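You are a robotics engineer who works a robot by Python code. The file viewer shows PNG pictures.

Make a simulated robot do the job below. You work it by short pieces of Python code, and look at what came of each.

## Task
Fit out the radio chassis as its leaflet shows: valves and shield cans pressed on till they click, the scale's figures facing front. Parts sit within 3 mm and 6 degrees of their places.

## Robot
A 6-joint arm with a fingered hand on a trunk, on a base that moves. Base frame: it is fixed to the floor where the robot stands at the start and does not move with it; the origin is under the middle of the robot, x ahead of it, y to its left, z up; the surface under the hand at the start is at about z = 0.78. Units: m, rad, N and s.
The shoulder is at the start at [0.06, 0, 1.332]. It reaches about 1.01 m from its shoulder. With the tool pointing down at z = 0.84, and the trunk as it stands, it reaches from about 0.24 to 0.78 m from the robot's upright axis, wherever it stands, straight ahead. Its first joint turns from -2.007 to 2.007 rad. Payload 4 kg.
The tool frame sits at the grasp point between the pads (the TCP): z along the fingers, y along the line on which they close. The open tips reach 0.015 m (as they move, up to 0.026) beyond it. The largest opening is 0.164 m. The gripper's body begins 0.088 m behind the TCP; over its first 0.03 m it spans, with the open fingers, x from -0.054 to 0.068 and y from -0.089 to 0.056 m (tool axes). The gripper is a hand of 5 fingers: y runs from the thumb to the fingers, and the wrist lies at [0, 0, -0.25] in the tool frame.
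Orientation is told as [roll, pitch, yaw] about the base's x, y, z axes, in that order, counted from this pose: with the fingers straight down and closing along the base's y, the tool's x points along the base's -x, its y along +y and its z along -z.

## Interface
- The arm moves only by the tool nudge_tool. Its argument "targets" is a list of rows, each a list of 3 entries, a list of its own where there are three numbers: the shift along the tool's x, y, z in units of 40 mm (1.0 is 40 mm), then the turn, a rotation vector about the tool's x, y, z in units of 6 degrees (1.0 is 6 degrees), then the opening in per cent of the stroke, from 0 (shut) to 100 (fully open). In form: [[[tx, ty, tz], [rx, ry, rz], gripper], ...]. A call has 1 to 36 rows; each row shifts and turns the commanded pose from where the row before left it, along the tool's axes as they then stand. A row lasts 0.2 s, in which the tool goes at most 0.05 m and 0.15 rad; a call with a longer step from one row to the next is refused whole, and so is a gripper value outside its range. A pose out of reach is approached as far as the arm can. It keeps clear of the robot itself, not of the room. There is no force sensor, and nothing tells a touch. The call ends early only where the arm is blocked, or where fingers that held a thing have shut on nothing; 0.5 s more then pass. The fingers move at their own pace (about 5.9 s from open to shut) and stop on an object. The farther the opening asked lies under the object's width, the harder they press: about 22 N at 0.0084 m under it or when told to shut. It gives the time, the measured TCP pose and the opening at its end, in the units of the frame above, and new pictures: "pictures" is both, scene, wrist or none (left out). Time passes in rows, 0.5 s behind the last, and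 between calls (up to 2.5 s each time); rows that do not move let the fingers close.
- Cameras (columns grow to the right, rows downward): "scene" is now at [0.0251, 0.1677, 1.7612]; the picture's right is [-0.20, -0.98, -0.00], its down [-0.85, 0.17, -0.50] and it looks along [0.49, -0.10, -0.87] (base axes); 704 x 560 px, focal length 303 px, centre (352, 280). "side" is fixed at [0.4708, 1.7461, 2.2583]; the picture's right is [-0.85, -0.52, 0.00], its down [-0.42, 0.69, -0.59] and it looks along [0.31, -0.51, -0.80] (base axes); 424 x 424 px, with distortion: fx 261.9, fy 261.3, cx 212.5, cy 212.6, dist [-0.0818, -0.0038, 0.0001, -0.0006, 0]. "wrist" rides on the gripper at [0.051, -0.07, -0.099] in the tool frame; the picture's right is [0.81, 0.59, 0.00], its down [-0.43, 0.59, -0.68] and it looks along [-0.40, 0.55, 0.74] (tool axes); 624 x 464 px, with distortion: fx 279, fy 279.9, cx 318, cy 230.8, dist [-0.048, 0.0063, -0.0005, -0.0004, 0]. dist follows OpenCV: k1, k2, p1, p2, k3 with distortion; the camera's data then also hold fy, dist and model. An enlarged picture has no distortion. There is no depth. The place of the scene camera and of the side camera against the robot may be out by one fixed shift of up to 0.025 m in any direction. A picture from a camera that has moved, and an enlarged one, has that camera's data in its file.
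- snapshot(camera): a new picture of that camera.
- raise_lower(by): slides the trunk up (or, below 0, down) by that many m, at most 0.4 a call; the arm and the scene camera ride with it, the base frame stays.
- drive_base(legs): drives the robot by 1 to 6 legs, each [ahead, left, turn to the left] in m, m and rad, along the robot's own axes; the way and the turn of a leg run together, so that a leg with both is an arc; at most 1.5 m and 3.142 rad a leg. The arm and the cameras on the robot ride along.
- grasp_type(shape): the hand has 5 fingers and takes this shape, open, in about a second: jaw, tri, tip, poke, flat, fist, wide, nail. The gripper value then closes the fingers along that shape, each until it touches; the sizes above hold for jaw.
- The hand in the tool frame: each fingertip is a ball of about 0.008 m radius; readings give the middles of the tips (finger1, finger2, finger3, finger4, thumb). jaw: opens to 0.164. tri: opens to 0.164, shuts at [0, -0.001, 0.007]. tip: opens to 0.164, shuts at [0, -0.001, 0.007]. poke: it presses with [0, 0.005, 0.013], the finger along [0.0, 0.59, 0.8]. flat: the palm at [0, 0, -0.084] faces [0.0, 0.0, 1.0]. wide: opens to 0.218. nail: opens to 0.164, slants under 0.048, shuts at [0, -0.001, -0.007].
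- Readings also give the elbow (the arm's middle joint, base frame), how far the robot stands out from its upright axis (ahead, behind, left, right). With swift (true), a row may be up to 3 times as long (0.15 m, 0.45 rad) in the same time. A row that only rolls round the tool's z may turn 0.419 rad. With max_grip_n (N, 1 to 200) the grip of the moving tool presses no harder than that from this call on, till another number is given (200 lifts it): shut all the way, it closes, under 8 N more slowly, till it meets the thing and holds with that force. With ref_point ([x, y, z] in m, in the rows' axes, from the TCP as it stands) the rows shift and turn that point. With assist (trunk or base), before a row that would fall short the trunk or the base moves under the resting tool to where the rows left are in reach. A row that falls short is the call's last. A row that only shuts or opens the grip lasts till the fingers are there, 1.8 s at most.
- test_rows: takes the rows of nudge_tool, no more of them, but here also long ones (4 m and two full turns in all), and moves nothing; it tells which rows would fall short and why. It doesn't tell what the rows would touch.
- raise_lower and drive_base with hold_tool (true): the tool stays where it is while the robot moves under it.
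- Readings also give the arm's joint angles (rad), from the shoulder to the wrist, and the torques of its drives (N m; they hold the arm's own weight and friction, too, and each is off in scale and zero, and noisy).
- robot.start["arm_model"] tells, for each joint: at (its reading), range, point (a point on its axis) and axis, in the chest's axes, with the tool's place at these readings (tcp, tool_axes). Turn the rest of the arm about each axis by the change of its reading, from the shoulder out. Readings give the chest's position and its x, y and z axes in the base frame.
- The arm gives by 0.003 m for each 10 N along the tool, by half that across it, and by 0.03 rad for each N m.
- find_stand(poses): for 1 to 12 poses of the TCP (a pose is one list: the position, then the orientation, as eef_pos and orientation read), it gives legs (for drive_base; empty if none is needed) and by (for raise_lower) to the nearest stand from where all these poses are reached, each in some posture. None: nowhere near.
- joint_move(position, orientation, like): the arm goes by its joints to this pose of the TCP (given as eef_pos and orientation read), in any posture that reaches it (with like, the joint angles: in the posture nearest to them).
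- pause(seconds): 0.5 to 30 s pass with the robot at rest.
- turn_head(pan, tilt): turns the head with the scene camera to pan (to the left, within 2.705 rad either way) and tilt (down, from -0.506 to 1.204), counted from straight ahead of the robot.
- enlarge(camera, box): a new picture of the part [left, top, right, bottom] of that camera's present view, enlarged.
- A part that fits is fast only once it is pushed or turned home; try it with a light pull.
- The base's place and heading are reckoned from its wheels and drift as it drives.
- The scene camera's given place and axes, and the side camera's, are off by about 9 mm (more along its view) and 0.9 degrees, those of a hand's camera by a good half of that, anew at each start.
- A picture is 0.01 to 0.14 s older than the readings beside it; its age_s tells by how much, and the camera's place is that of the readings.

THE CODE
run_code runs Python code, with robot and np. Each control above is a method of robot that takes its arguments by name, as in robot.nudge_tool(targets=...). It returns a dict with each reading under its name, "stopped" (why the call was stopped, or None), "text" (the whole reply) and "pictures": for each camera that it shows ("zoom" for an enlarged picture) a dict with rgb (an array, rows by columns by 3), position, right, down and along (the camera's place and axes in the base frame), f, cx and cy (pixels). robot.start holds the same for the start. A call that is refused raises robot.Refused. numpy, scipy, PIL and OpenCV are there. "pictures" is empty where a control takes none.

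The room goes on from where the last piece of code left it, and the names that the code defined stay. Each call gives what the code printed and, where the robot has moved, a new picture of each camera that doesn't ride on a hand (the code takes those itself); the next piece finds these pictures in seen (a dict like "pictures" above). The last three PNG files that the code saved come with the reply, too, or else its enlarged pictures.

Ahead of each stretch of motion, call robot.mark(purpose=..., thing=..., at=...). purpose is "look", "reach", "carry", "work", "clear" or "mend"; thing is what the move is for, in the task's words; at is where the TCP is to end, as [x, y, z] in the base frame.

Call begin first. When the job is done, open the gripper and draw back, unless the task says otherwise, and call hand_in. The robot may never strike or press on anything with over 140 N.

Request:
begin()

```text
The code runs in /workdir/runs/start0.
time: 0.0
eef_pos: [0.3696, -0.325, 1.0552]
orientation: [0.0, 0.002, 0.001]
grip_width: 0.164
shape: jaw
fingertips: [[0.085, -0.0284, 0.0063], [0.0527, 0.0731, 0.0068], [-0.0529, 0.0721, 0.0071], [-0.0853, -0.0275, 0.0072], [0.0004, -0.0905, 0.0065]]
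joint angles: [0.812, 0.483, 0.0, 2.091, 0.0, 0.565, -2.382]
joint torques: [-0.17, -11.81, -0.59, -6.56, 0.0, -0.08, 0.28]
elbow: [0.1965, -0.144, 1.6261]
trunk travel left (down, up): [-0.86, 0.13]
robot x, y, heading: [0.001, 0.001, -0.0]
stands out: [0.466, 0.308, 0.308, 0.425]
chest position: [0.0015, -0.0002, 1.3325]
chest axes: [[1.0, 0.0, -0.0009], [0.0, 1.0, 0.0004], [0.0009, -0.0004, 1.0]]
head pan, tilt: [-0.201, 1.051]
at 0 s; pictures: scene, side
```

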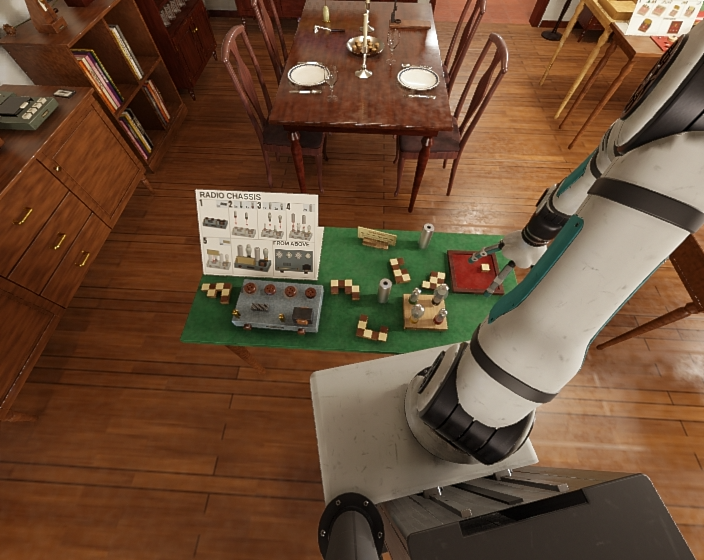

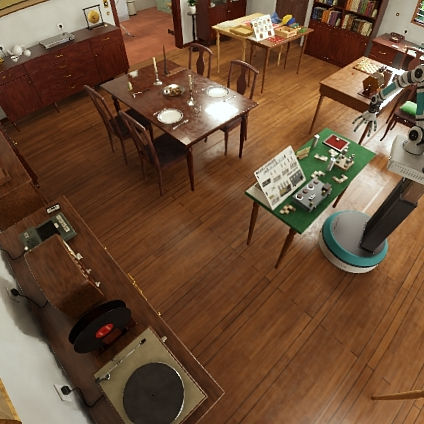

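```python
from PIL import Image
import json
def save(p,name,scale=1):
    im=Image.fromarray(np.asarray(p['rgb']).astype('uint8'))
    if scale!=1: im=im.resize((int(im.width*scale),int(im.height*scale)),Image.LANCZOS)
    im.save(name)
print({k:v for k,v in robot.start.items() if k not in('pictures','text')})
r=robot.enlarge(camera='scene',box=[190,182,330,286]); z1=r['pictures']['zoom']; save(z1,'z1.png')
print({k:v for k,v in z1.items() if k!='rgb'}, z1['rgb'].shape)
r=robot.enlarge(camera='scene',box=[220,265,340,345]); z2=r['pictures']['zoom']; save(z2,'z2.png')
r=robot.enlarge(camera='scene',box=[345,215,465,345]); z3=r['pictures']['zoom']; save(z3,'z3.png')
```

```text
{'stopped': None, 'time': 0.0, 'eef_pos': [0.3696, -0.325, 1.0552], 'orientation': [0.0, 0.002, 0.001], 'grip_width': 0.164, 'shape': 'jaw', 'fingertips': [[0.085, -0.0284, 0.0063], [0.0527, 0.0731, 0.0068], [-0.0529, 0.0721, 0.0071], [-0.0853, -0.0275, 0.0072], [0.0004, -0.0905, 0.0065]], 'joint angles': [0.812, 0.483, 0.0, 2.091, 0.0, 0.565, -2.382], 'joint torques': [-0.17, -11.81, -0.59, -6.56, 0.0, -0.08, 0.28], 'elbow': [0.1965, -0.144, 1.6261], 'trunk travel left (down, up)': [-0.86, 0.13], 'robot x, y, heading': [0.001, 0.001, -0.0], 'stands out': [0.466, 0.308, 0.308, 0.425], 'chest position': [0.0015, -0.0002, 1.3325], 'chest axes': [[1.0, 0.0, -0.0009], [0.0, 1.0, 0.0004], [0.0009, -0.0004, 1.0]], 'head pan, tilt': [-0.201, 1.051], 'arm_model': {'at': [0.81193, 0.48415, 0.0, 2.0916, -0.00052, 0.56584, -2.3822], 'range': [[-1.95477, 1.95477], [-0.31416, 2.70526], [0.0, 0.0], [0.03491, 2.56563], [-2.86234, 2.86234], [-1.41372, 1.41372], [-3.00197, 3.00197]], 'point': [[0.0589, 0.0005, -0.0996], [0.0588, 0.0006, 0.0004], [0.0927, -0.0351, 0.0941], [0.1953, -0.1435, 0.2946], [0.2657, -0.2177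, 0.2064], [0.3673, -0.3247, -0.0255], [0.3674, -0.3248, -0.0955]], 'axis': [[0.0009, -0.0004, -1.0], [0.7256, 0.6881, 0.0003], [0.0, 0.0, 0.0], [0.7256, 0.6881, 0.0003], [0.3696, -0.3894, -0.8436], [0.7253, 0.6884, 0.0001], [0.0007, -0.0007, -1.0]], 'slides': [False, False, False, False, False, False, False], 'tcp': [0.3675, -0.3249, -0.2755], 'tool_axes': [[-1.0, 0.0001, -0.0007], [0.0001, 1.0, -0.0007], [0.0007, -0.0007, -1.0]]}}
{'position': array([0.0251, 0.1677, 1.7612]), 'right': array([-1.994e-01, -9.799e-01, -2.000e-04]), 'down': array([-0.8503,  0.1732, -0.4969]), 'along': array([ 0.487 , -0.0989, -0.8678]), 'f': 1522.3, 'cx': 814.6, 'cy': 511.3, 'age_s': 0.055} (560, 704, 3)
at 0 s; pictures: z1.png, z2.png, z3.png
```

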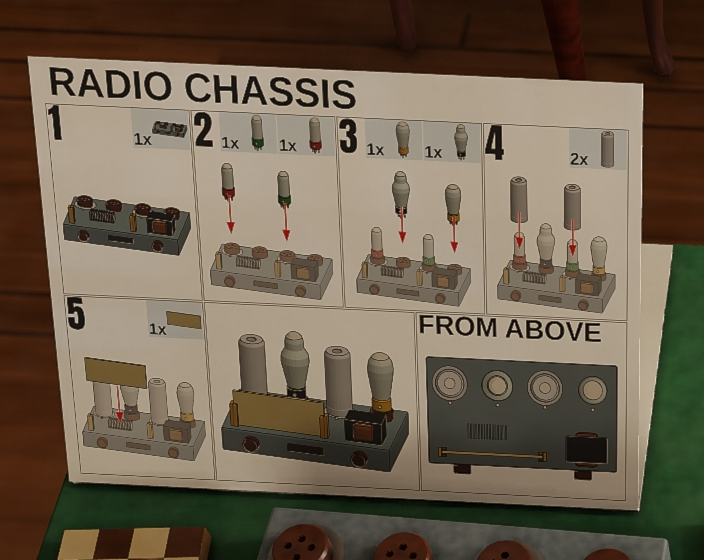

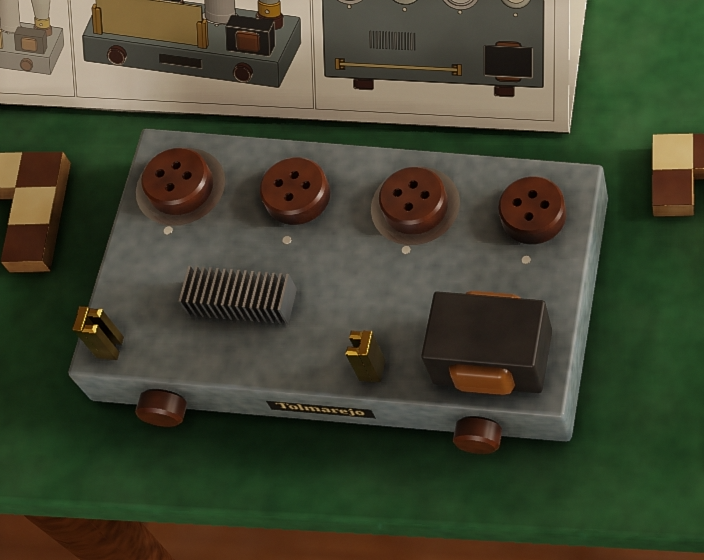

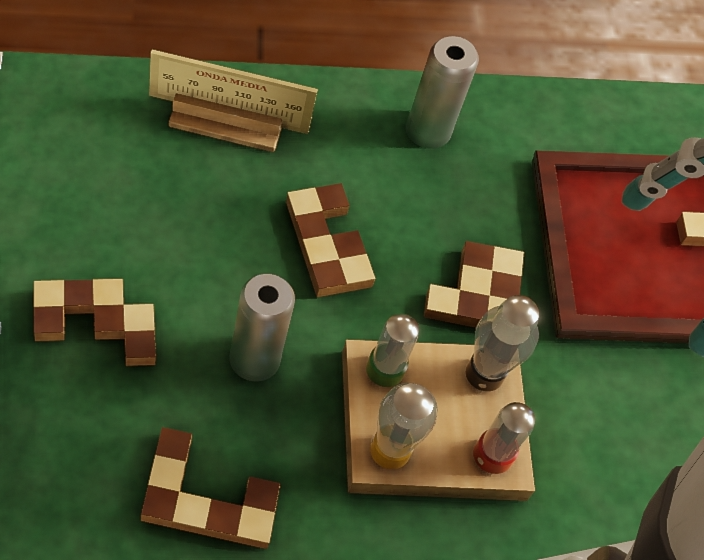

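```python
def zoom(cam,box,name):
    r=robot.enlarge(camera=cam,box=[int(b) for b in box]); z=r['pictures']['zoom']; save(z,name); return z
za=zoom('scene',[226,198,290,248],'z1.png')
zb=zoom('scene',[268,200,322,244],'z2.png')
zc=zoom('scene',[268,240,322,284],'z3.png')
```

```text
at 0 s; pictures: z1.png, z2.png, z3.png
```

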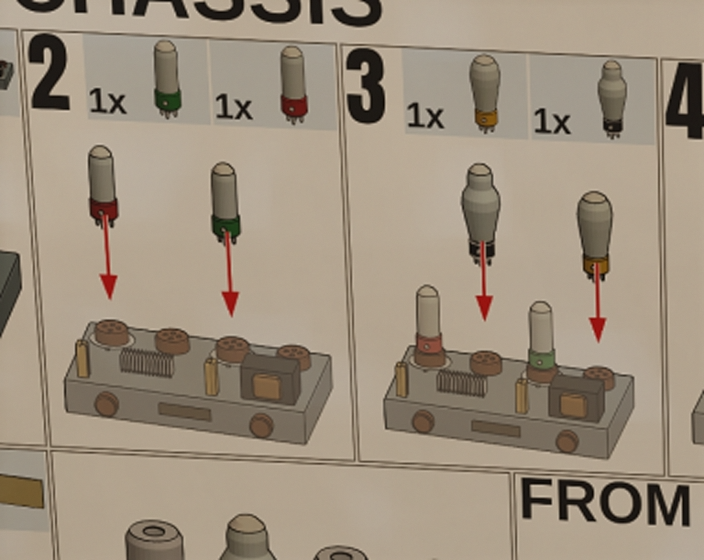

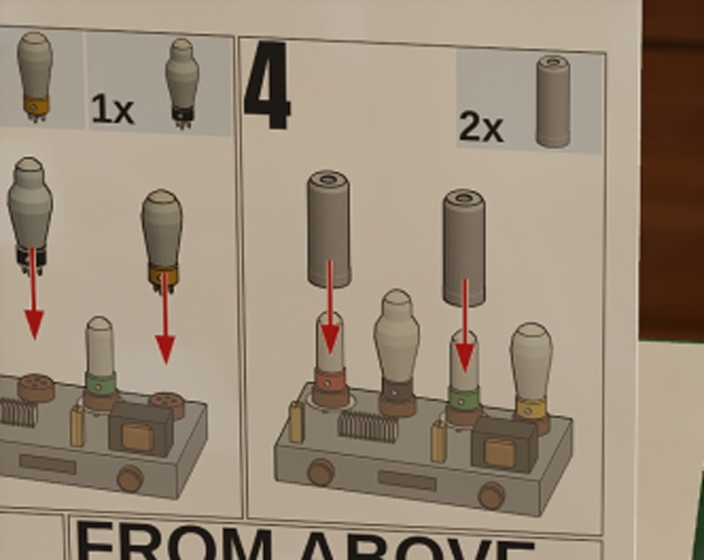

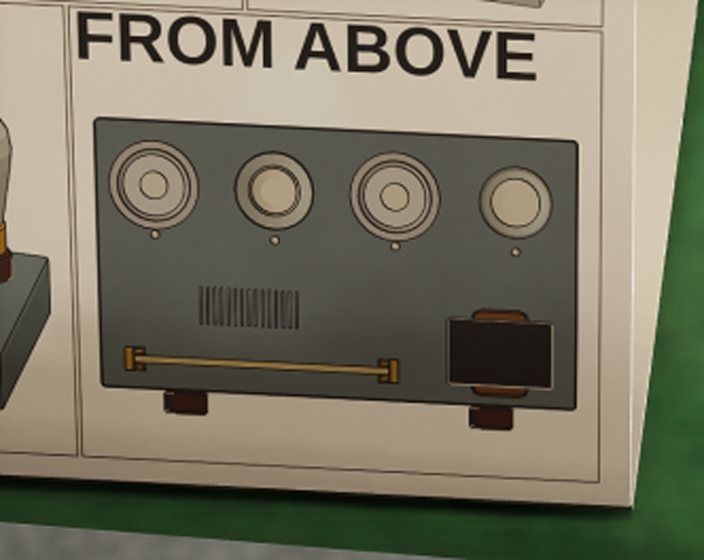

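```python
zv=zoom('scene',[395,278,460,333],'z1.png')
zs1=zoom('scene',[238,275,288,315],'z2.png')
zs2=zoom('scene',[277,277,327,317],'z3.png')
```

```text
at 0 s; pictures: z1.png, z2.png, z3.png
```

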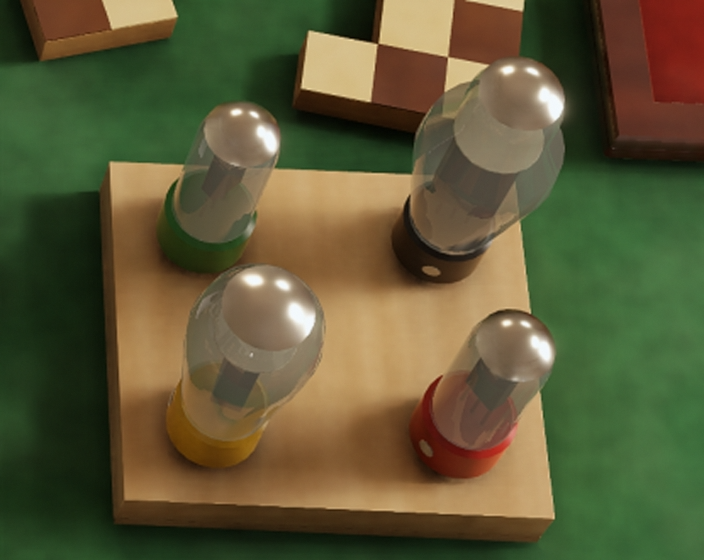

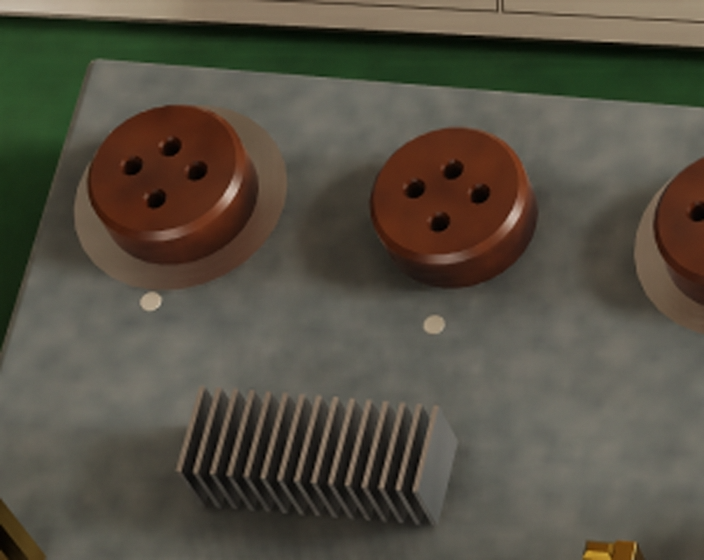

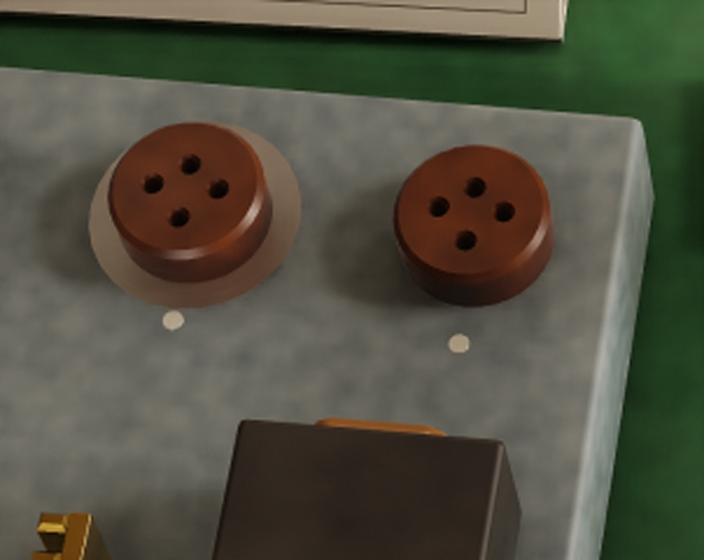

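```python
zsd=zoom('side',[318,140,362,184],'z1.png')
r=robot.snapshot(camera='wrist'); w0=r['pictures']['wrist']; save(w0,'z2.png',1.5)
print({k:v for k,v in w0.items() if k!='rgb'})
zsd2=zoom('side',[280,165,340,225],'z3.png')
```

```text
{'position': array([ 0.3195, -0.3945,  1.153 ]), 'right': array([-0.8093,  0.5875,  0.0011]), 'down': array([0.4331, 0.5952, 0.6769]), 'along': array([ 0.3969,  0.5482, -0.7361]), 'f': 279.0, 'cx': 318.0, 'cy': 230.8, 'fy': 279.9, 'dist': array([-0.048 ,  0.0063, -0.0005, -0.0004,  0.    ]), 'model': 'radial', 'age_s': 0.051}
at 0 s; pictures: z1.png, z2.png, z3.png
```

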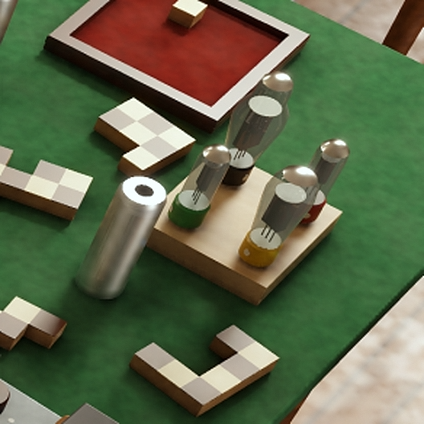

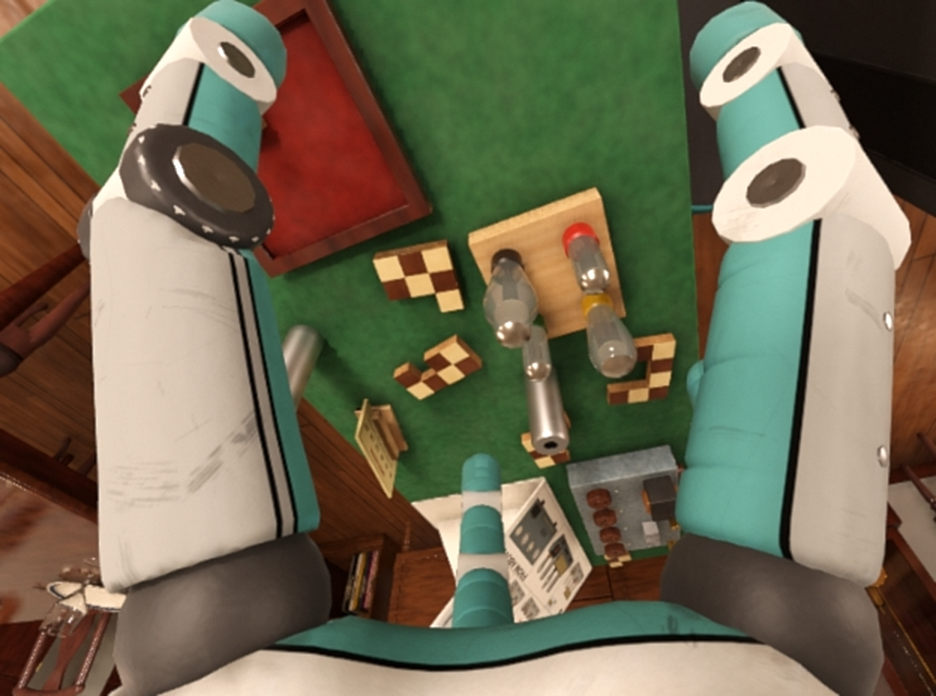

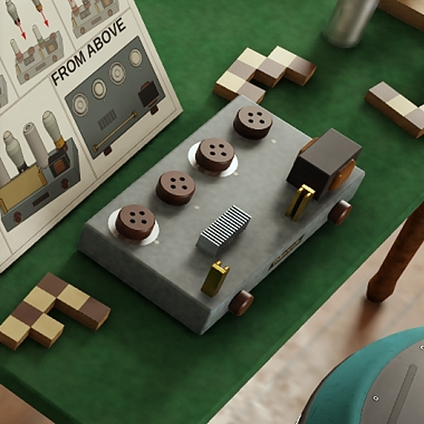

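```python
zsd3=zoom('side',[332,150,356,174],'z1.png'); save(zsd3,'z1.png',2)
zw=zoom('wrist',[300,130,440,260],'z2.png'); save(zw,'z2.png',1.5)
zw2=zoom('wrist',[370,290,470,380],'z3.png'); save(zw2,'z3.png',1.5)
for z in (zsd3,zw,zw2): print({k:v for k,v in z.items() if k!='rgb'}, z['rgb'].shape)
```

```text
{'position': array([0.4708, 1.7461, 2.2583]), 'right': array([-0.8526, -0.5226,  0.    ]), 'down': array([-0.4206,  0.6861, -0.5935]), 'along': array([ 0.3102, -0.506 , -0.8048]), 'f': 3393.9, 'cx': -1540.6, 'cy': 887.7, 'age_s': 0.042} (424, 424, 3)
{'position': array([ 0.3195, -0.3945,  1.153 ]), 'right': array([-0.8093,  0.5875,  0.0011]), 'down': array([0.4331, 0.5952, 0.6769]), 'along': array([ 0.3969,  0.5482, -0.7361]), 'f': 973.2, 'cx': 127.2, 'cy': 355.8, 'age_s': 0.051} (458, 624, 3)
{'position': array([ 0.3195, -0.3945,  1.153 ]), 'right': array([-0.8093,  0.5875,  0.0011]), 'down': array([0.4331, 0.5952, 0.6769]), 'along': array([ 0.3969,  0.5482, -0.7361]), 'f': 1362.2, 'cx': -197.7, 'cy': -289.5, 'age_s': 0.051} (458, 624, 3)
at 0 s; pictures: z1.png, z2.png, z3.png
```

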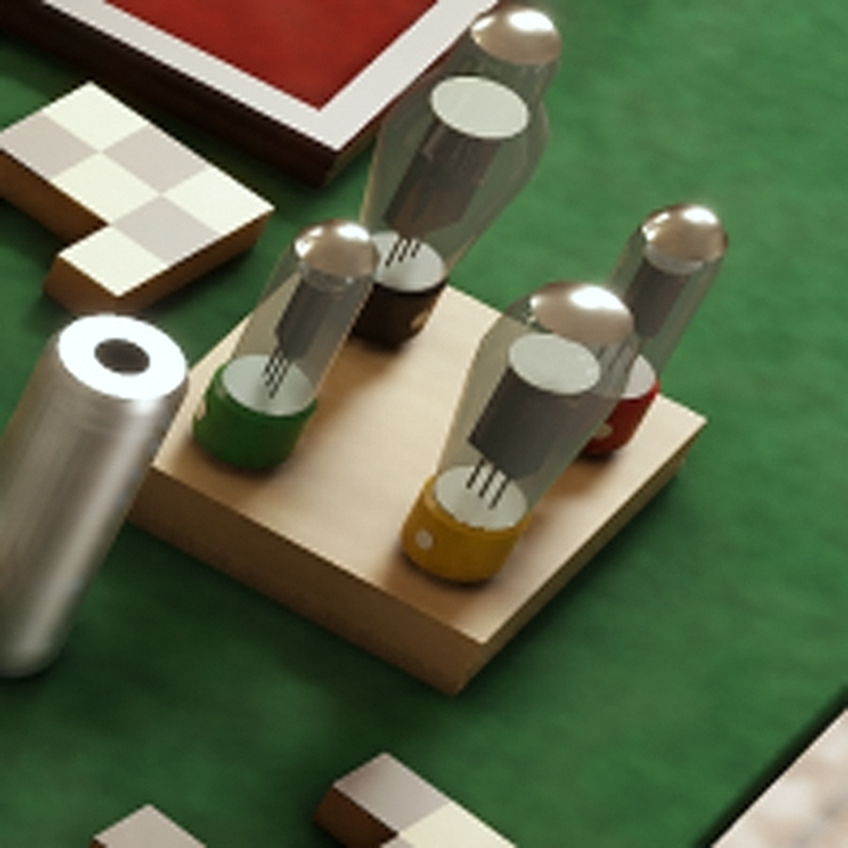

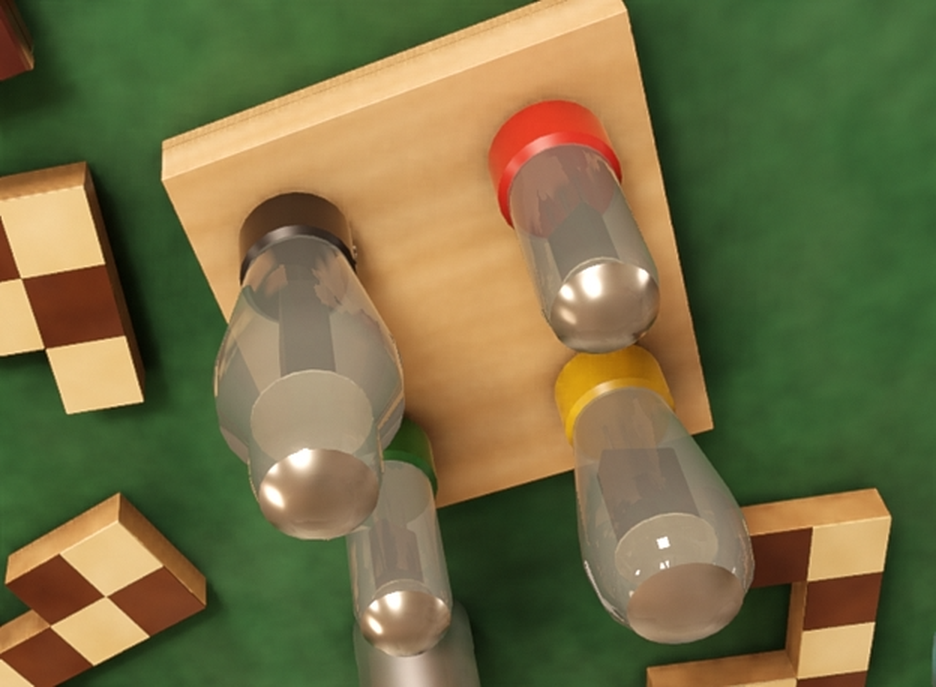

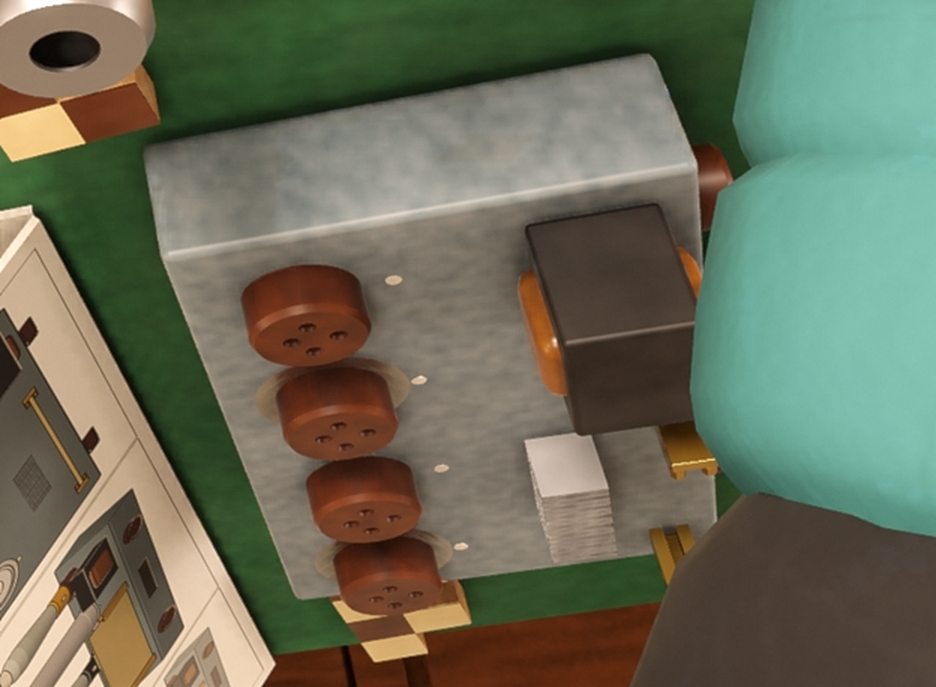

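```python
import cv2
from scipy.spatial.transform import Rotation as Rot
from scipy.optimize import least_squares
np.set_printoptions(precision=4,suppress=True,linewidth=150)
def camR(p):
    M=np.array([p['right'],p['down'],p['along']],float).T
    U,_,Vt=np.linalg.svd(M); return U@Vt
def ray(p,uv):
    d=camR(p)@np.array([(uv[0]-p['cx'])/p['f'],(uv[1]-p['cy'])/p.get('fy',p['f']),1.0]); return np.array(p['position'],float),d/np.linalg.norm(d)
def tri(obs):
    A=np.zeros((3,3));b=np.zeros(3);rs=[ray(p,uv) for p,uv in obs]
    for o,d in rs:
        M=np.eye(3)-np.outer(d,d);A+=M;b+=M@o
    X=np.linalg.solve(A,b)
    return X,[float(np.round(np.linalg.norm(np.cross(X-o,d)),4)) for o,d in rs]
def onz(p,uv,z):
    o,d=ray(p,uv); return o+d*(z-o[2])/d[2]
def proj(p,X):
    c=(np.atleast_2d(X)-np.array(p['position']))@camR(p)
    return np.squeeze(np.c_[p['cx']+p['f']*c[:,0]/c[:,2],p['cy']+p.get('fy',p['f'])*c[:,1]/c[:,2]])
A=np.array
print('rack NL',tri([(zv,(124,500)),(zw,A((712,428))/1.5),(zsd3,A((484,641))/2)]))
print('rack NR',tri([(zv,(553,517)),(zw,A((627,8))/1.5),(zsd3,A((707,421))/2)]))
print('red cap',tri([(zv,(515,346)),(zw,A((606,305))/1.5),(zsd3,A((684,234))/2)]))
print('green cap',tri([(zv,(241,136)),(zw,A((407,622))/1.5),(zsd3,A((336,248))/2)]))
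print('black cap',tri([(zv,(522,94)),(zw,A((318,492))/1.5),(zsd3,A((516,36))/2)]))
print('yellow cap',tri([(zv,(270,308)),(zw,A((684,602))/1.5),(zsd3,A((582,312))/2)]))
print('dot4',tri([(zs2,(459,343)),(zw2,A((393,280))/1.5),(zsd2,(274,141))]))
print('dot1',tri([(zs1,(151,301)),(zw2,A((461,547))/1.5),(zsd2,(157,242))]))
print('s4',tri([(zs2,(472,210)),(zw2,A((311,339))/1.5),(zsd2,(253,119))]))
print('s1',tri([(zs1,(164,169)),(zw2,A((390,598))/1.5),(zsd2,(135,219))]))
print(robot.start['text'][:1500])
```

```text
rack NL (array([ 0.3439, -0.0811,  0.8145]), [0.0047, 0.0097, 0.0109])
rack NR (array([ 0.3102, -0.215 ,  0.815 ]), [0.0043, 0.0096, 0.0112])
red cap (array([ 0.3431, -0.1946,  0.8885]), [0.005, 0.0085, 0.0099])
green cap (array([ 0.4293, -0.1343,  0.8888]), [0.0055, 0.0073, 0.0084])
black cap (array([ 0.4099, -0.2124,  0.9227]), [0.0056, 0.007, 0.0085])
yellow cap (array([ 0.3626, -0.1183,  0.9067]), [0.0049, 0.0085, 0.0102])
dot4 (array([0.4866, 0.2156, 0.8376]), [0.0047, 0.0087, 0.0105])
dot1 (array([0.5459, 0.4173, 0.8385]), [0.0042, 0.0086, 0.0106])
s4 (array([0.5151, 0.2082, 0.8505]), [0.0038, 0.0076, 0.0094])
s1 (array([0.5751, 0.4103, 0.8514]), [0.0033, 0.0084, 0.0102])
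time: 0.0
eef_pos: [0.3696, -0.325, 1.0552]
orientation: [0.0, 0.002, 0.001]
grip_width: 0.164
shape: jaw
fingertips: [[0.085, -0.0284, 0.0063], [0.0527, 0.0731, 0.0068], [-0.0529, 0.0721, 0.0071], [-0.0853, -0.0275, 0.0072], [0.0004, -0.0905, 0.0065]]
joint angles: [0.812, 0.483, 0.0, 2.091, 0.0, 0.565, -2.382]
joint torques: [-0.17, -11.81, -0.59, -6.56, 0.0, -0.08, 0.28]
elbow: [0.1965, -0.144, 1.6261]
trunk travel left (down, up): [-0.86, 0.13]
robot x, y, heading: [0.001, 0.001, -0.0]
stands out: [0.466, 0.308, 0.308, 0.425]
chest position: [0.0015, -0.0002, 1.3325]
chest axes: [[1.0, 0.0, -0.0009], [0.0, 1.0, 0.0004], [0.0009, -0.0004, 1.0]]
head pan, tilt: [-0.201, 1.051]
at 0 s; pictures: none, as the robot has not moved
```

```python
zh=zoom('side',[345,98,395,148],'z1.png'); save(zh,'z1.png',2)
zh2=zoom('scene',[460,205,570,300],'z2.png')
zsc=zoom('scene',[350,215,440,260],'z3.png')
```

```text
at 0 s; pictures: z1.png, z2.png, z3.png
```

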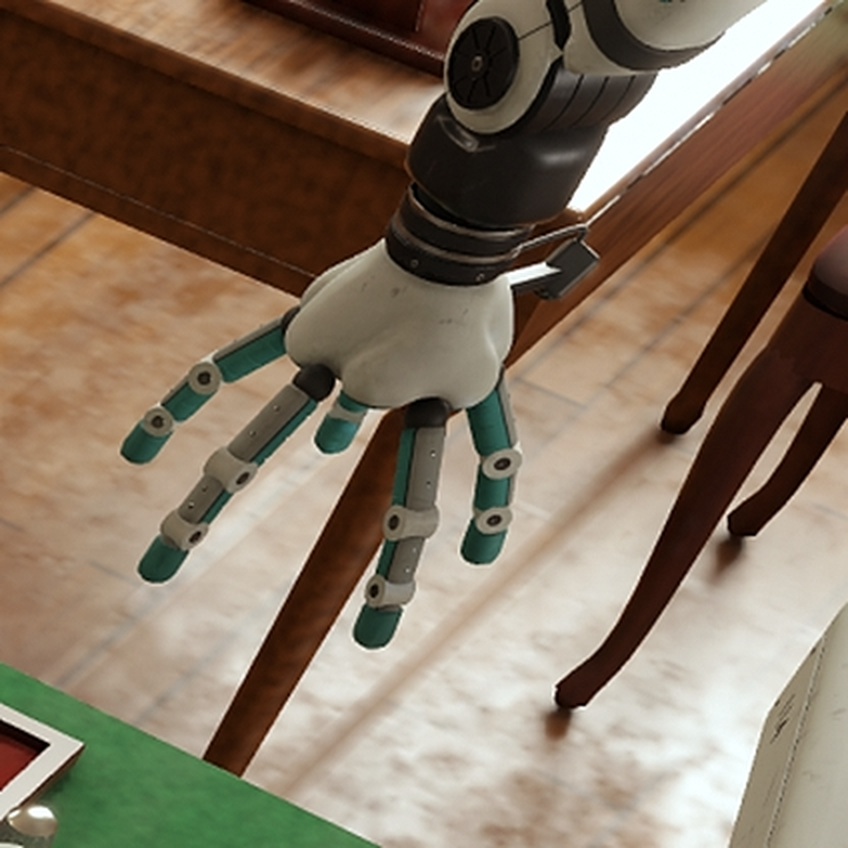

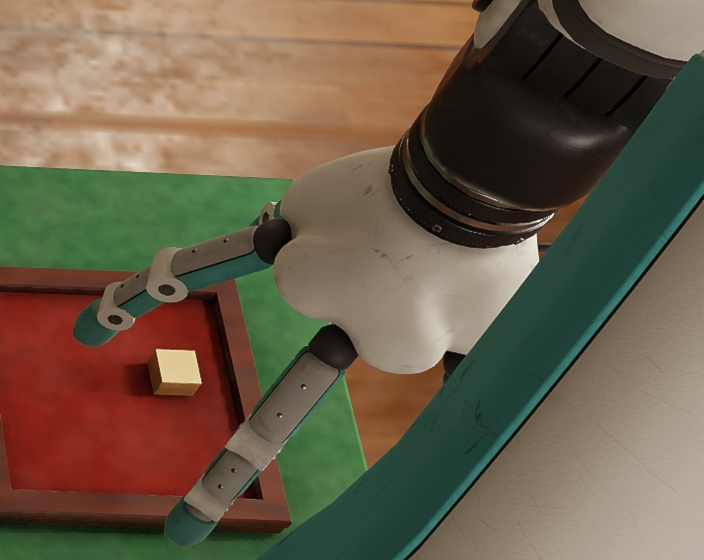

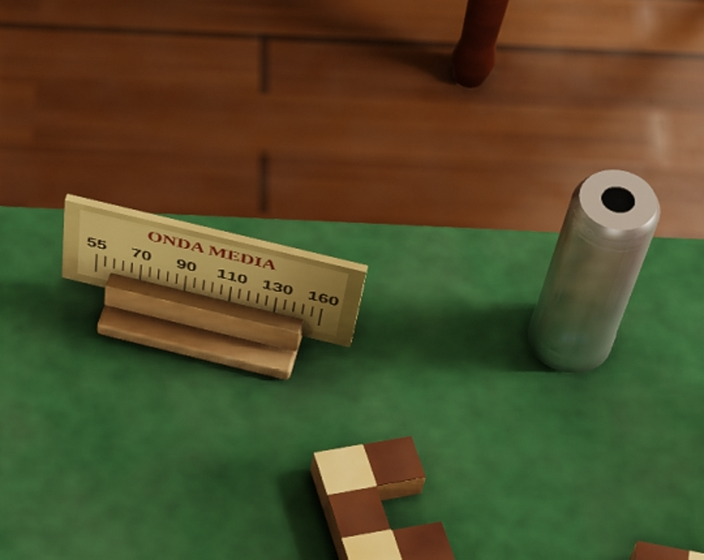

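```python
import time, pickle
def tiles(cam,box,k=6):
    W,H={'wrist':(624,464),'scene':(704,560),'side':(424,424)}[cam]
    tw,th=int(W/k),int(H/k); out=[]
    nx=max(1,int(np.ceil((box[2]-box[0]-4)/(tw-4))));ny=max(1,int(np.ceil((box[3]-box[1]-4)/(th-4))))
    xs=np.linspace(box[0],box[2]-tw,nx) if nx>1 else [np.clip((box[0]+box[2]-tw)/2,0,W-tw)]
    ys=np.linspace(box[1],box[3]-th,ny) if ny>1 else [np.clip((box[1]+box[3]-th)/2,0,H-th)]
    for y in ys:
        for x in xs:
            x=int(round(x));y=int(round(y))
            out.append(robot.enlarge(camera=cam,box=[x,y,x+tw,y+th])['pictures']['zoom'])
    return out
def mosaic(ts,f):
    x0=min(-t['cx']/t['f'] for t in ts);x1=max((t['rgb'].shape[1]-t['cx'])/t['f'] for t in ts)
    y0=min(-t['cy']/t['f'] for t in ts);y1=max((t['rgb'].shape[0]-t['cy'])/t['f'] for t in ts)
    W=int((x1-x0)*f);H=int((y1-y0)*f);cx=-x0*f;cy=-y0*f
    img=np.zeros((H,W,3),np.uint8)
    for t in ts:
        s=f/t['f']; M=np.array([[s,0,cx-s*(t['cx']-0.5)],[0,s,cy-s*(t['cy']-0.5)]])
        rgb=np.asarray(t['rgb']).astype(np.uint8)
        w=cv2.warpAffine(rgb,M,(W,H),flags=cv2.INTER_CUBIC,borderMode=cv2.BORDER_REPLICATE)
        m=np.zeros(rgb.shape[:2],np.uint8);m[2:-2,2:-2]=1
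        m=cv2.warpAffine(m,M,(W,H),flags=cv2.INTER_NEAREST)>0
        img[m]=w[m]
    d={k:ts[0][k] for k in('position','right','down','along')}; d.update(rgb=img,f=f,cx=cx,cy=cy); return d
t0=time.time()
V={}
V['w0']=mosaic(tiles('wrist',[160,110,470,420]),1674)
print(time.time()-t0)
V['s0']=mosaic(tiles('scene',[190,185,510,350]),1818)
V['d0']=mosaic(tiles('side',[245,125,380,235],k=9),2400)
print(time.time()-t0,[v['rgb'].shape for v in V.values()])
save(V['w0'],'z1.png',0.5);save(V['s0'],'z2.png',0.5);save(V['d0'],'z3.png',0.7)
```

```text
17.69268822669983
24.7138831615448 [(1913, 1950, 3), (991, 1921, 3), (1082, 1317, 3)]
at 0 s; pictures: z1.png, z2.png, z3.png
```

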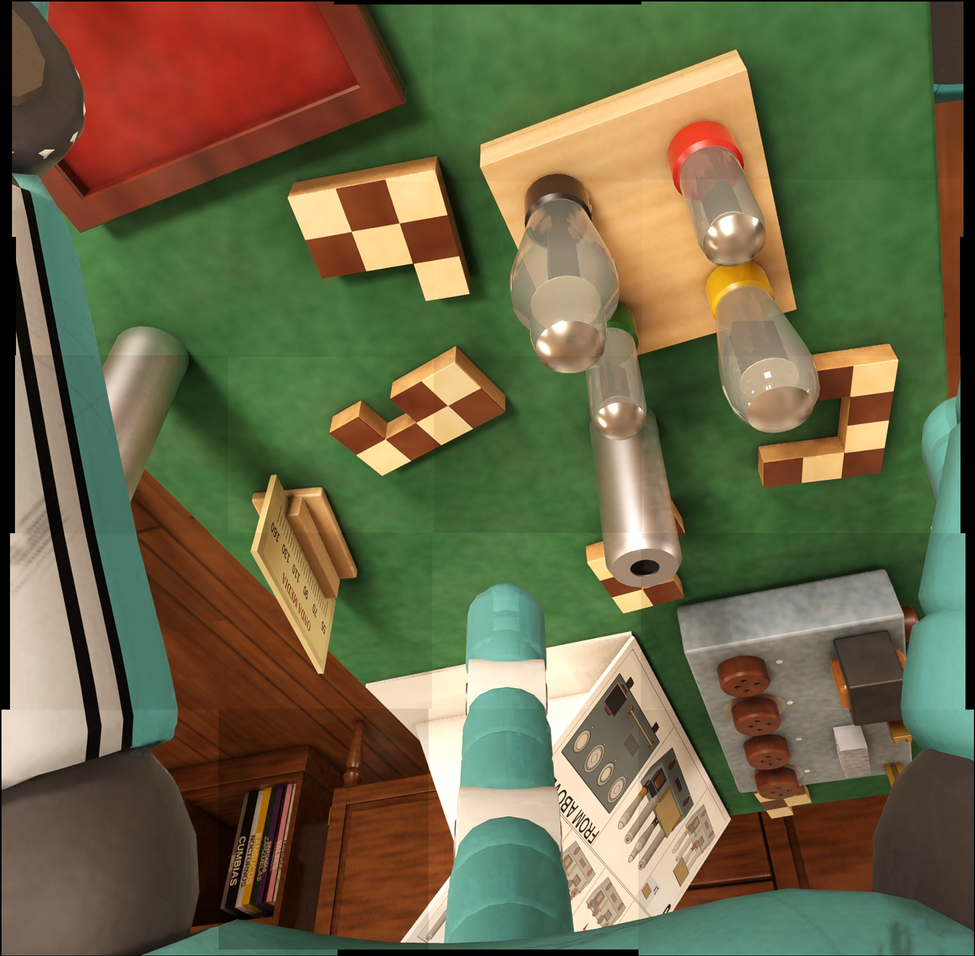

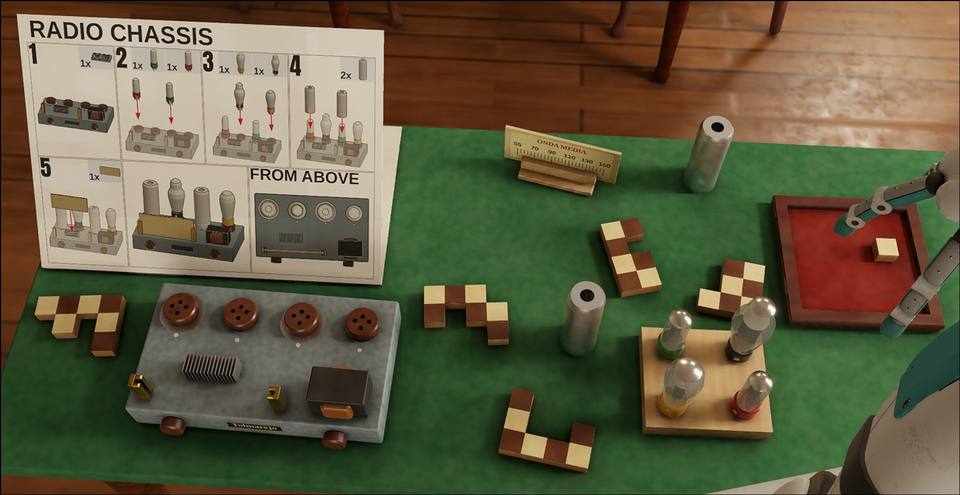

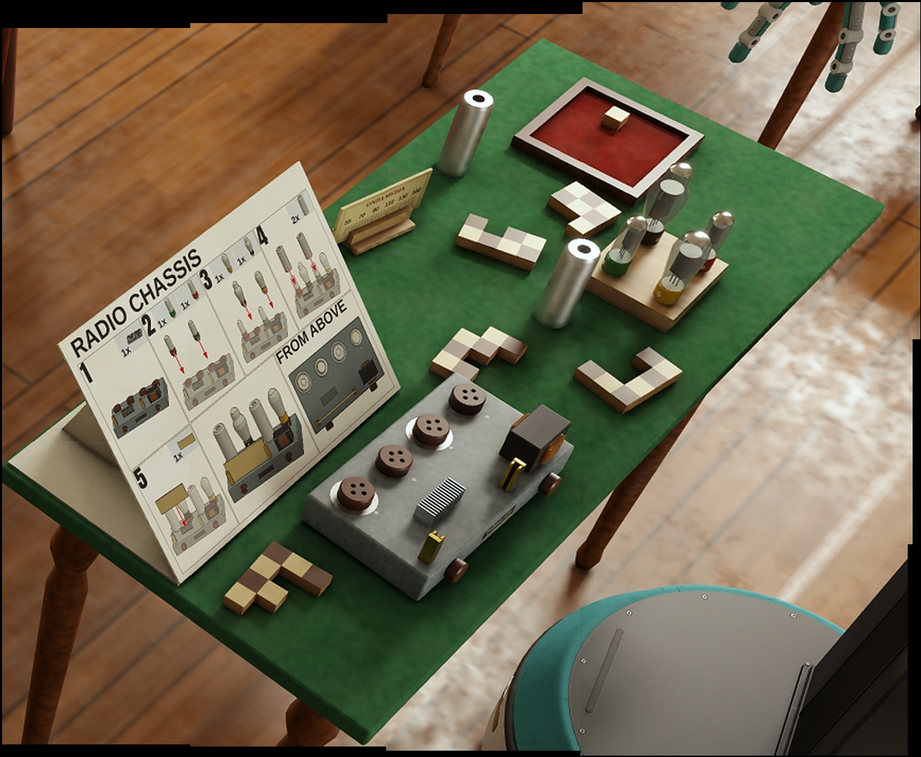

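```python
from scipy import ndimage as ndi
def ortho(p,c,half,res,yaw=0.0):
    # top view: picture's up = +x (turned by yaw), left = +y ; pixel centres at integer+0.5
    hx,hy=(half,half) if np.isscalar(half) else half
    nr,nc=int(2*hx/res),int(2*hy/res)
    rr,cc=np.mgrid[0:nr,0:nc]
    ex=A([np.cos(yaw),np.sin(yaw),0]);ey=A([-np.sin(yaw),np.cos(yaw),0])
    f=lambda r,cl: A(c)+np.multiply.outer(((nr-1)/2-r)*res,ex)+np.multiply.outer(((nc-1)/2-cl)*res,ey)
    uv=proj(p,f(rr.ravel(),cc.ravel()))-0.5
    im=cv2.remap(p['rgb'],uv[:,0].reshape(nr,nc).astype('f'),uv[:,1].reshape(nr,nc).astype('f'),cv2.INTER_CUBIC)
    return im,f
def det(p,X,kind,search=0.002):
    res=0.0001
    if kind=='X':
        im,f=ortho(p,X,0.008+search,res); g=cv2.GaussianBlur(im.astype('f').mean(2),(0,0),6)
        n=g.shape[0];w=60;best=None;s=int(search/res);c0=n//2
        S=np.zeros((2*s+1,2*s+1))+9
        st=2
        for i in range(-s,s+1,st):
            for j in range(-s,s+1,st):
                q=g[c0+i-w:c0+i+w+1:4,c0+j-w:c0+j+w+1:4]; S[i+s,j+s]=((q-q[::-1,::-1])**2).mean()/(q.var()+1)
        i,j=np.unravel_index(S.argmin(),S.shape)
        c=np.array([[[c0+j-s,c0+i-s]]],'f'); cv2.cornerSubPix(g,c,(40,40),(5,5),(3,50,0.01))
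        return proj(p,f(c[0,0,1],c[0,0,0])),im,(c[0,0,0],c[0,0,1]),S.min()<0.15
    rad={'dot':0.0026,'hole':0.0024,'can':0.007}[kind]
    im,f=ortho(p,X,rad*1.8+search,res); g=im.astype('f')[:,:,0] if kind=='hole' else im.astype('f').mean(2)
    if kind!='dot': g=-g
    m=int(rad*1.5/res); yy,xx=np.mgrid[-m:m+1,-m:m+1]; r=np.hypot(xx,yy)*res
    T=(r<rad).astype('f')
    S=cv2.matchTemplate(g,T,cv2.TM_CCOEFF_NORMED); i,j=np.unravel_index(S.argmax(),S.shape)
    q=g[i:i+2*m+1,j:j+2*m+1]; fg=np.median(q[r<rad*0.6]);bg=np.median(q[(r>rad*1.2)&(r<rad*1.5)])
    wq=np.clip(((q-bg)/(fg-bg+1e-6)-0.3)/0.4,0,1)*(r<rad*1.4)
    cy=i+m+(wq*yy).sum()/(wq.sum()+1e-9);cx=j+m+(wq*xx).sum()/(wq.sum()+1e-9)
    ar=wq.sum()*res**2/(np.pi*rad**2)
    return proj(p,f(cy,cx)),im,(cx,cy),(S.max()>0.6 and 0.45<ar<1.5)
def sheet(items,name,cols=10,sz=120):
    rows=(len(items)+cols-1)//cols; S=np.zeros((rows*sz,cols*sz,3),np.uint8)
    for k,(lab,im,c,ok) in enumerate(items):
        s=sz/im.shape[0]; t=cv2.resize(im,(sz,sz),interpolation=cv2.INTER_AREA)
        cv2.drawMarker(t,(int(c[0]*s),int(c[1]*s)),(0,255,0) if ok else (255,0,255),0,8,1); cv2.putText(t,lab,(2,12),0,0.4,(0,255,255),1)
        S[k//cols*sz:(k//cols+1)*sz,k%cols*sz:(k%cols+1)*sz]=t
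    Image.fromarray(S).save(name)
man={'X1':('X',0.80,dict(w0=(350,231),s0=(743,279),d0=(577,197))),
'X2':('X',0.80,dict(w0=(401,223),s0=(741,296),d0=(595,209))),
'X3':('X',0.80,dict(w0=(448,406),s0=(636,270),d0=(523,243))),
'D1':('dot',0.835,dict(s0=(176,335),d0=(384,523),w0=proj(V['w0'],sum(ray(zw2,A((461,547))/1.5)))/2)),
'D2':('dot',0.835,dict(s0=(237,340),w0=proj(V['w0'],sum(ray(zw2,A((441,468))/1.5)))/2)),
'D3':('dot',0.835,dict(s0=(298,345),d0=(455,457),w0=proj(V['w0'],sum(ray(zw2,A((419,380))/1.5)))/2)),
'D4':('dot',0.835,dict(s0=(359,350),d0=(489,425),w0=proj(V['w0'],sum(ray(zw2,A((393,280))/1.5)))/2)),
'C1':('can',0.89,dict(s0=(586,295),d0=(583,249),w0=(645,567))),
'C2':('can',0.89,dict(s0=(717,127),d0=(478,98)))}
sc={'w0':2,'s0':2,'d0':1/0.7}
OBS={};KIND={};items=[]
for n,(k,z,d) in man.items():
    KIND[n]=k
    for v,uv in d.items():
        X=onz(V[v],A(uv)*sc[v],z); uv2,im,c,ok=det(V[v],X,k,0.004); items.append((n+v,im,c,ok))
        if ok: OBS[(v,n)]=uv2
sheet(items,'z1.png',8)
```

```text
at 0 s; pictures: z1.png
```

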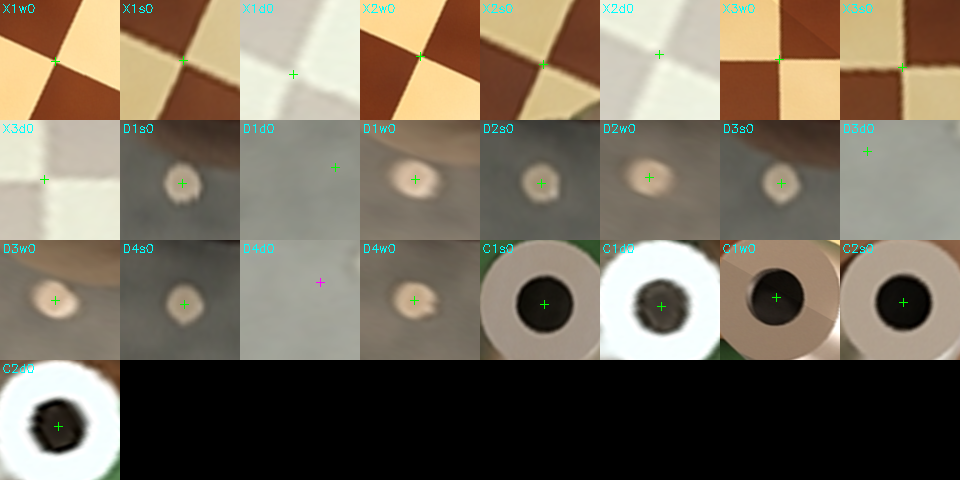

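```python
for n in('D1','D3','D4'): OBS.pop(('d0',n),None)
hs={1:(zs1,dict(B=(170,146),L=(132,165),R=(196,171),F=(155,199))),2:(zs1,dict(B=(453,169),L=(414,188),R=(480,193),F=(439,222))),
3:(zs2,dict(B=(190,164),L=(153,184),R=(218,189),F=(179,217))),4:(zs2,dict(B=(475,187),L=(439,207),R=(504,212),F=(465,240)))}
hw={4:dict(R=(307,328),F=(338,335),B=(292,343),L=(314,351)),3:dict(R=(337,426),F=(366,433),B=(323,439),L=(345,447)),2:dict(R=(364,512),F=(392,517),B=(351,524),L=(371,530)),1:dict(R=(389,590),F=(415,594),B=(376,601),L=(395,606))}
items=[];SIG={}
for s,(z,d) in hs.items():
    for k,uv in d.items():
        n=f'H{s}{k}';KIND[n]='hole'
        uv2,im,c,ok=det(V['s0'],onz(z,uv,0.85),'hole');items.append((n+'s0',im,c,ok)); OBS[('s0',n)]=uv2
        OBS[('w0',n)]=proj(V['w0'],onz(zw2,A(hw[s][k])/1.5,0.85)); SIG[('w0',n)]=1.5
sheet(items,'z1.png',8)
def crop(p,uv,h,s=4):
    u,v=int(uv[0]),int(uv[1]); M=np.array([[s,0,-(u-h)*s+(s-1)/2],[0,s,-(v-h)*s+(s-1)/2]],float)
    d=dict(p); d['rgb']=cv2.warpAffine(p['rgb'],M,(int(2*h*s),int(2*h*s)),flags=cv2.INTER_CUBIC); d['f']=p['f']*s; d['cx']=(p['cx']-(u-h))*s; d['cy']=(p['cy']-(v-h))*s; return d
cor={'RNL':dict(w0=(795,309),s0=(644,426),d0=(669,318)),'RNR':dict(w0=(746,68),s0=(773,431),d0=(728,264)),
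'SL':dict(w0=(321,673),s0=(506,125)),'SR':dict(w0=(251,549),s0=(622,151),d0=(431,168)),
'LB':dict(s0=(383,283),d0=(399,387),w0=(630,634)),'LT':dict(s0=(384,31),d0=(299,162)),'LTL':dict(s0=(18,14),d0=(58,345)),
'U':dict(w0=(898,358),s0=(588,466),d0=(683,371))}
items=[];CR={}
for n,d in cor.items():
    for v,uv in d.items():
        c=crop(V[v],A(uv)*sc[v],15,6);CR[(v,n)]=c; items.append((n+v,c['rgb'],(90,90),True))
sheet(items,'z2.png',6,180)
```

```text
at 0 s; pictures: z1.png, z2.png
```

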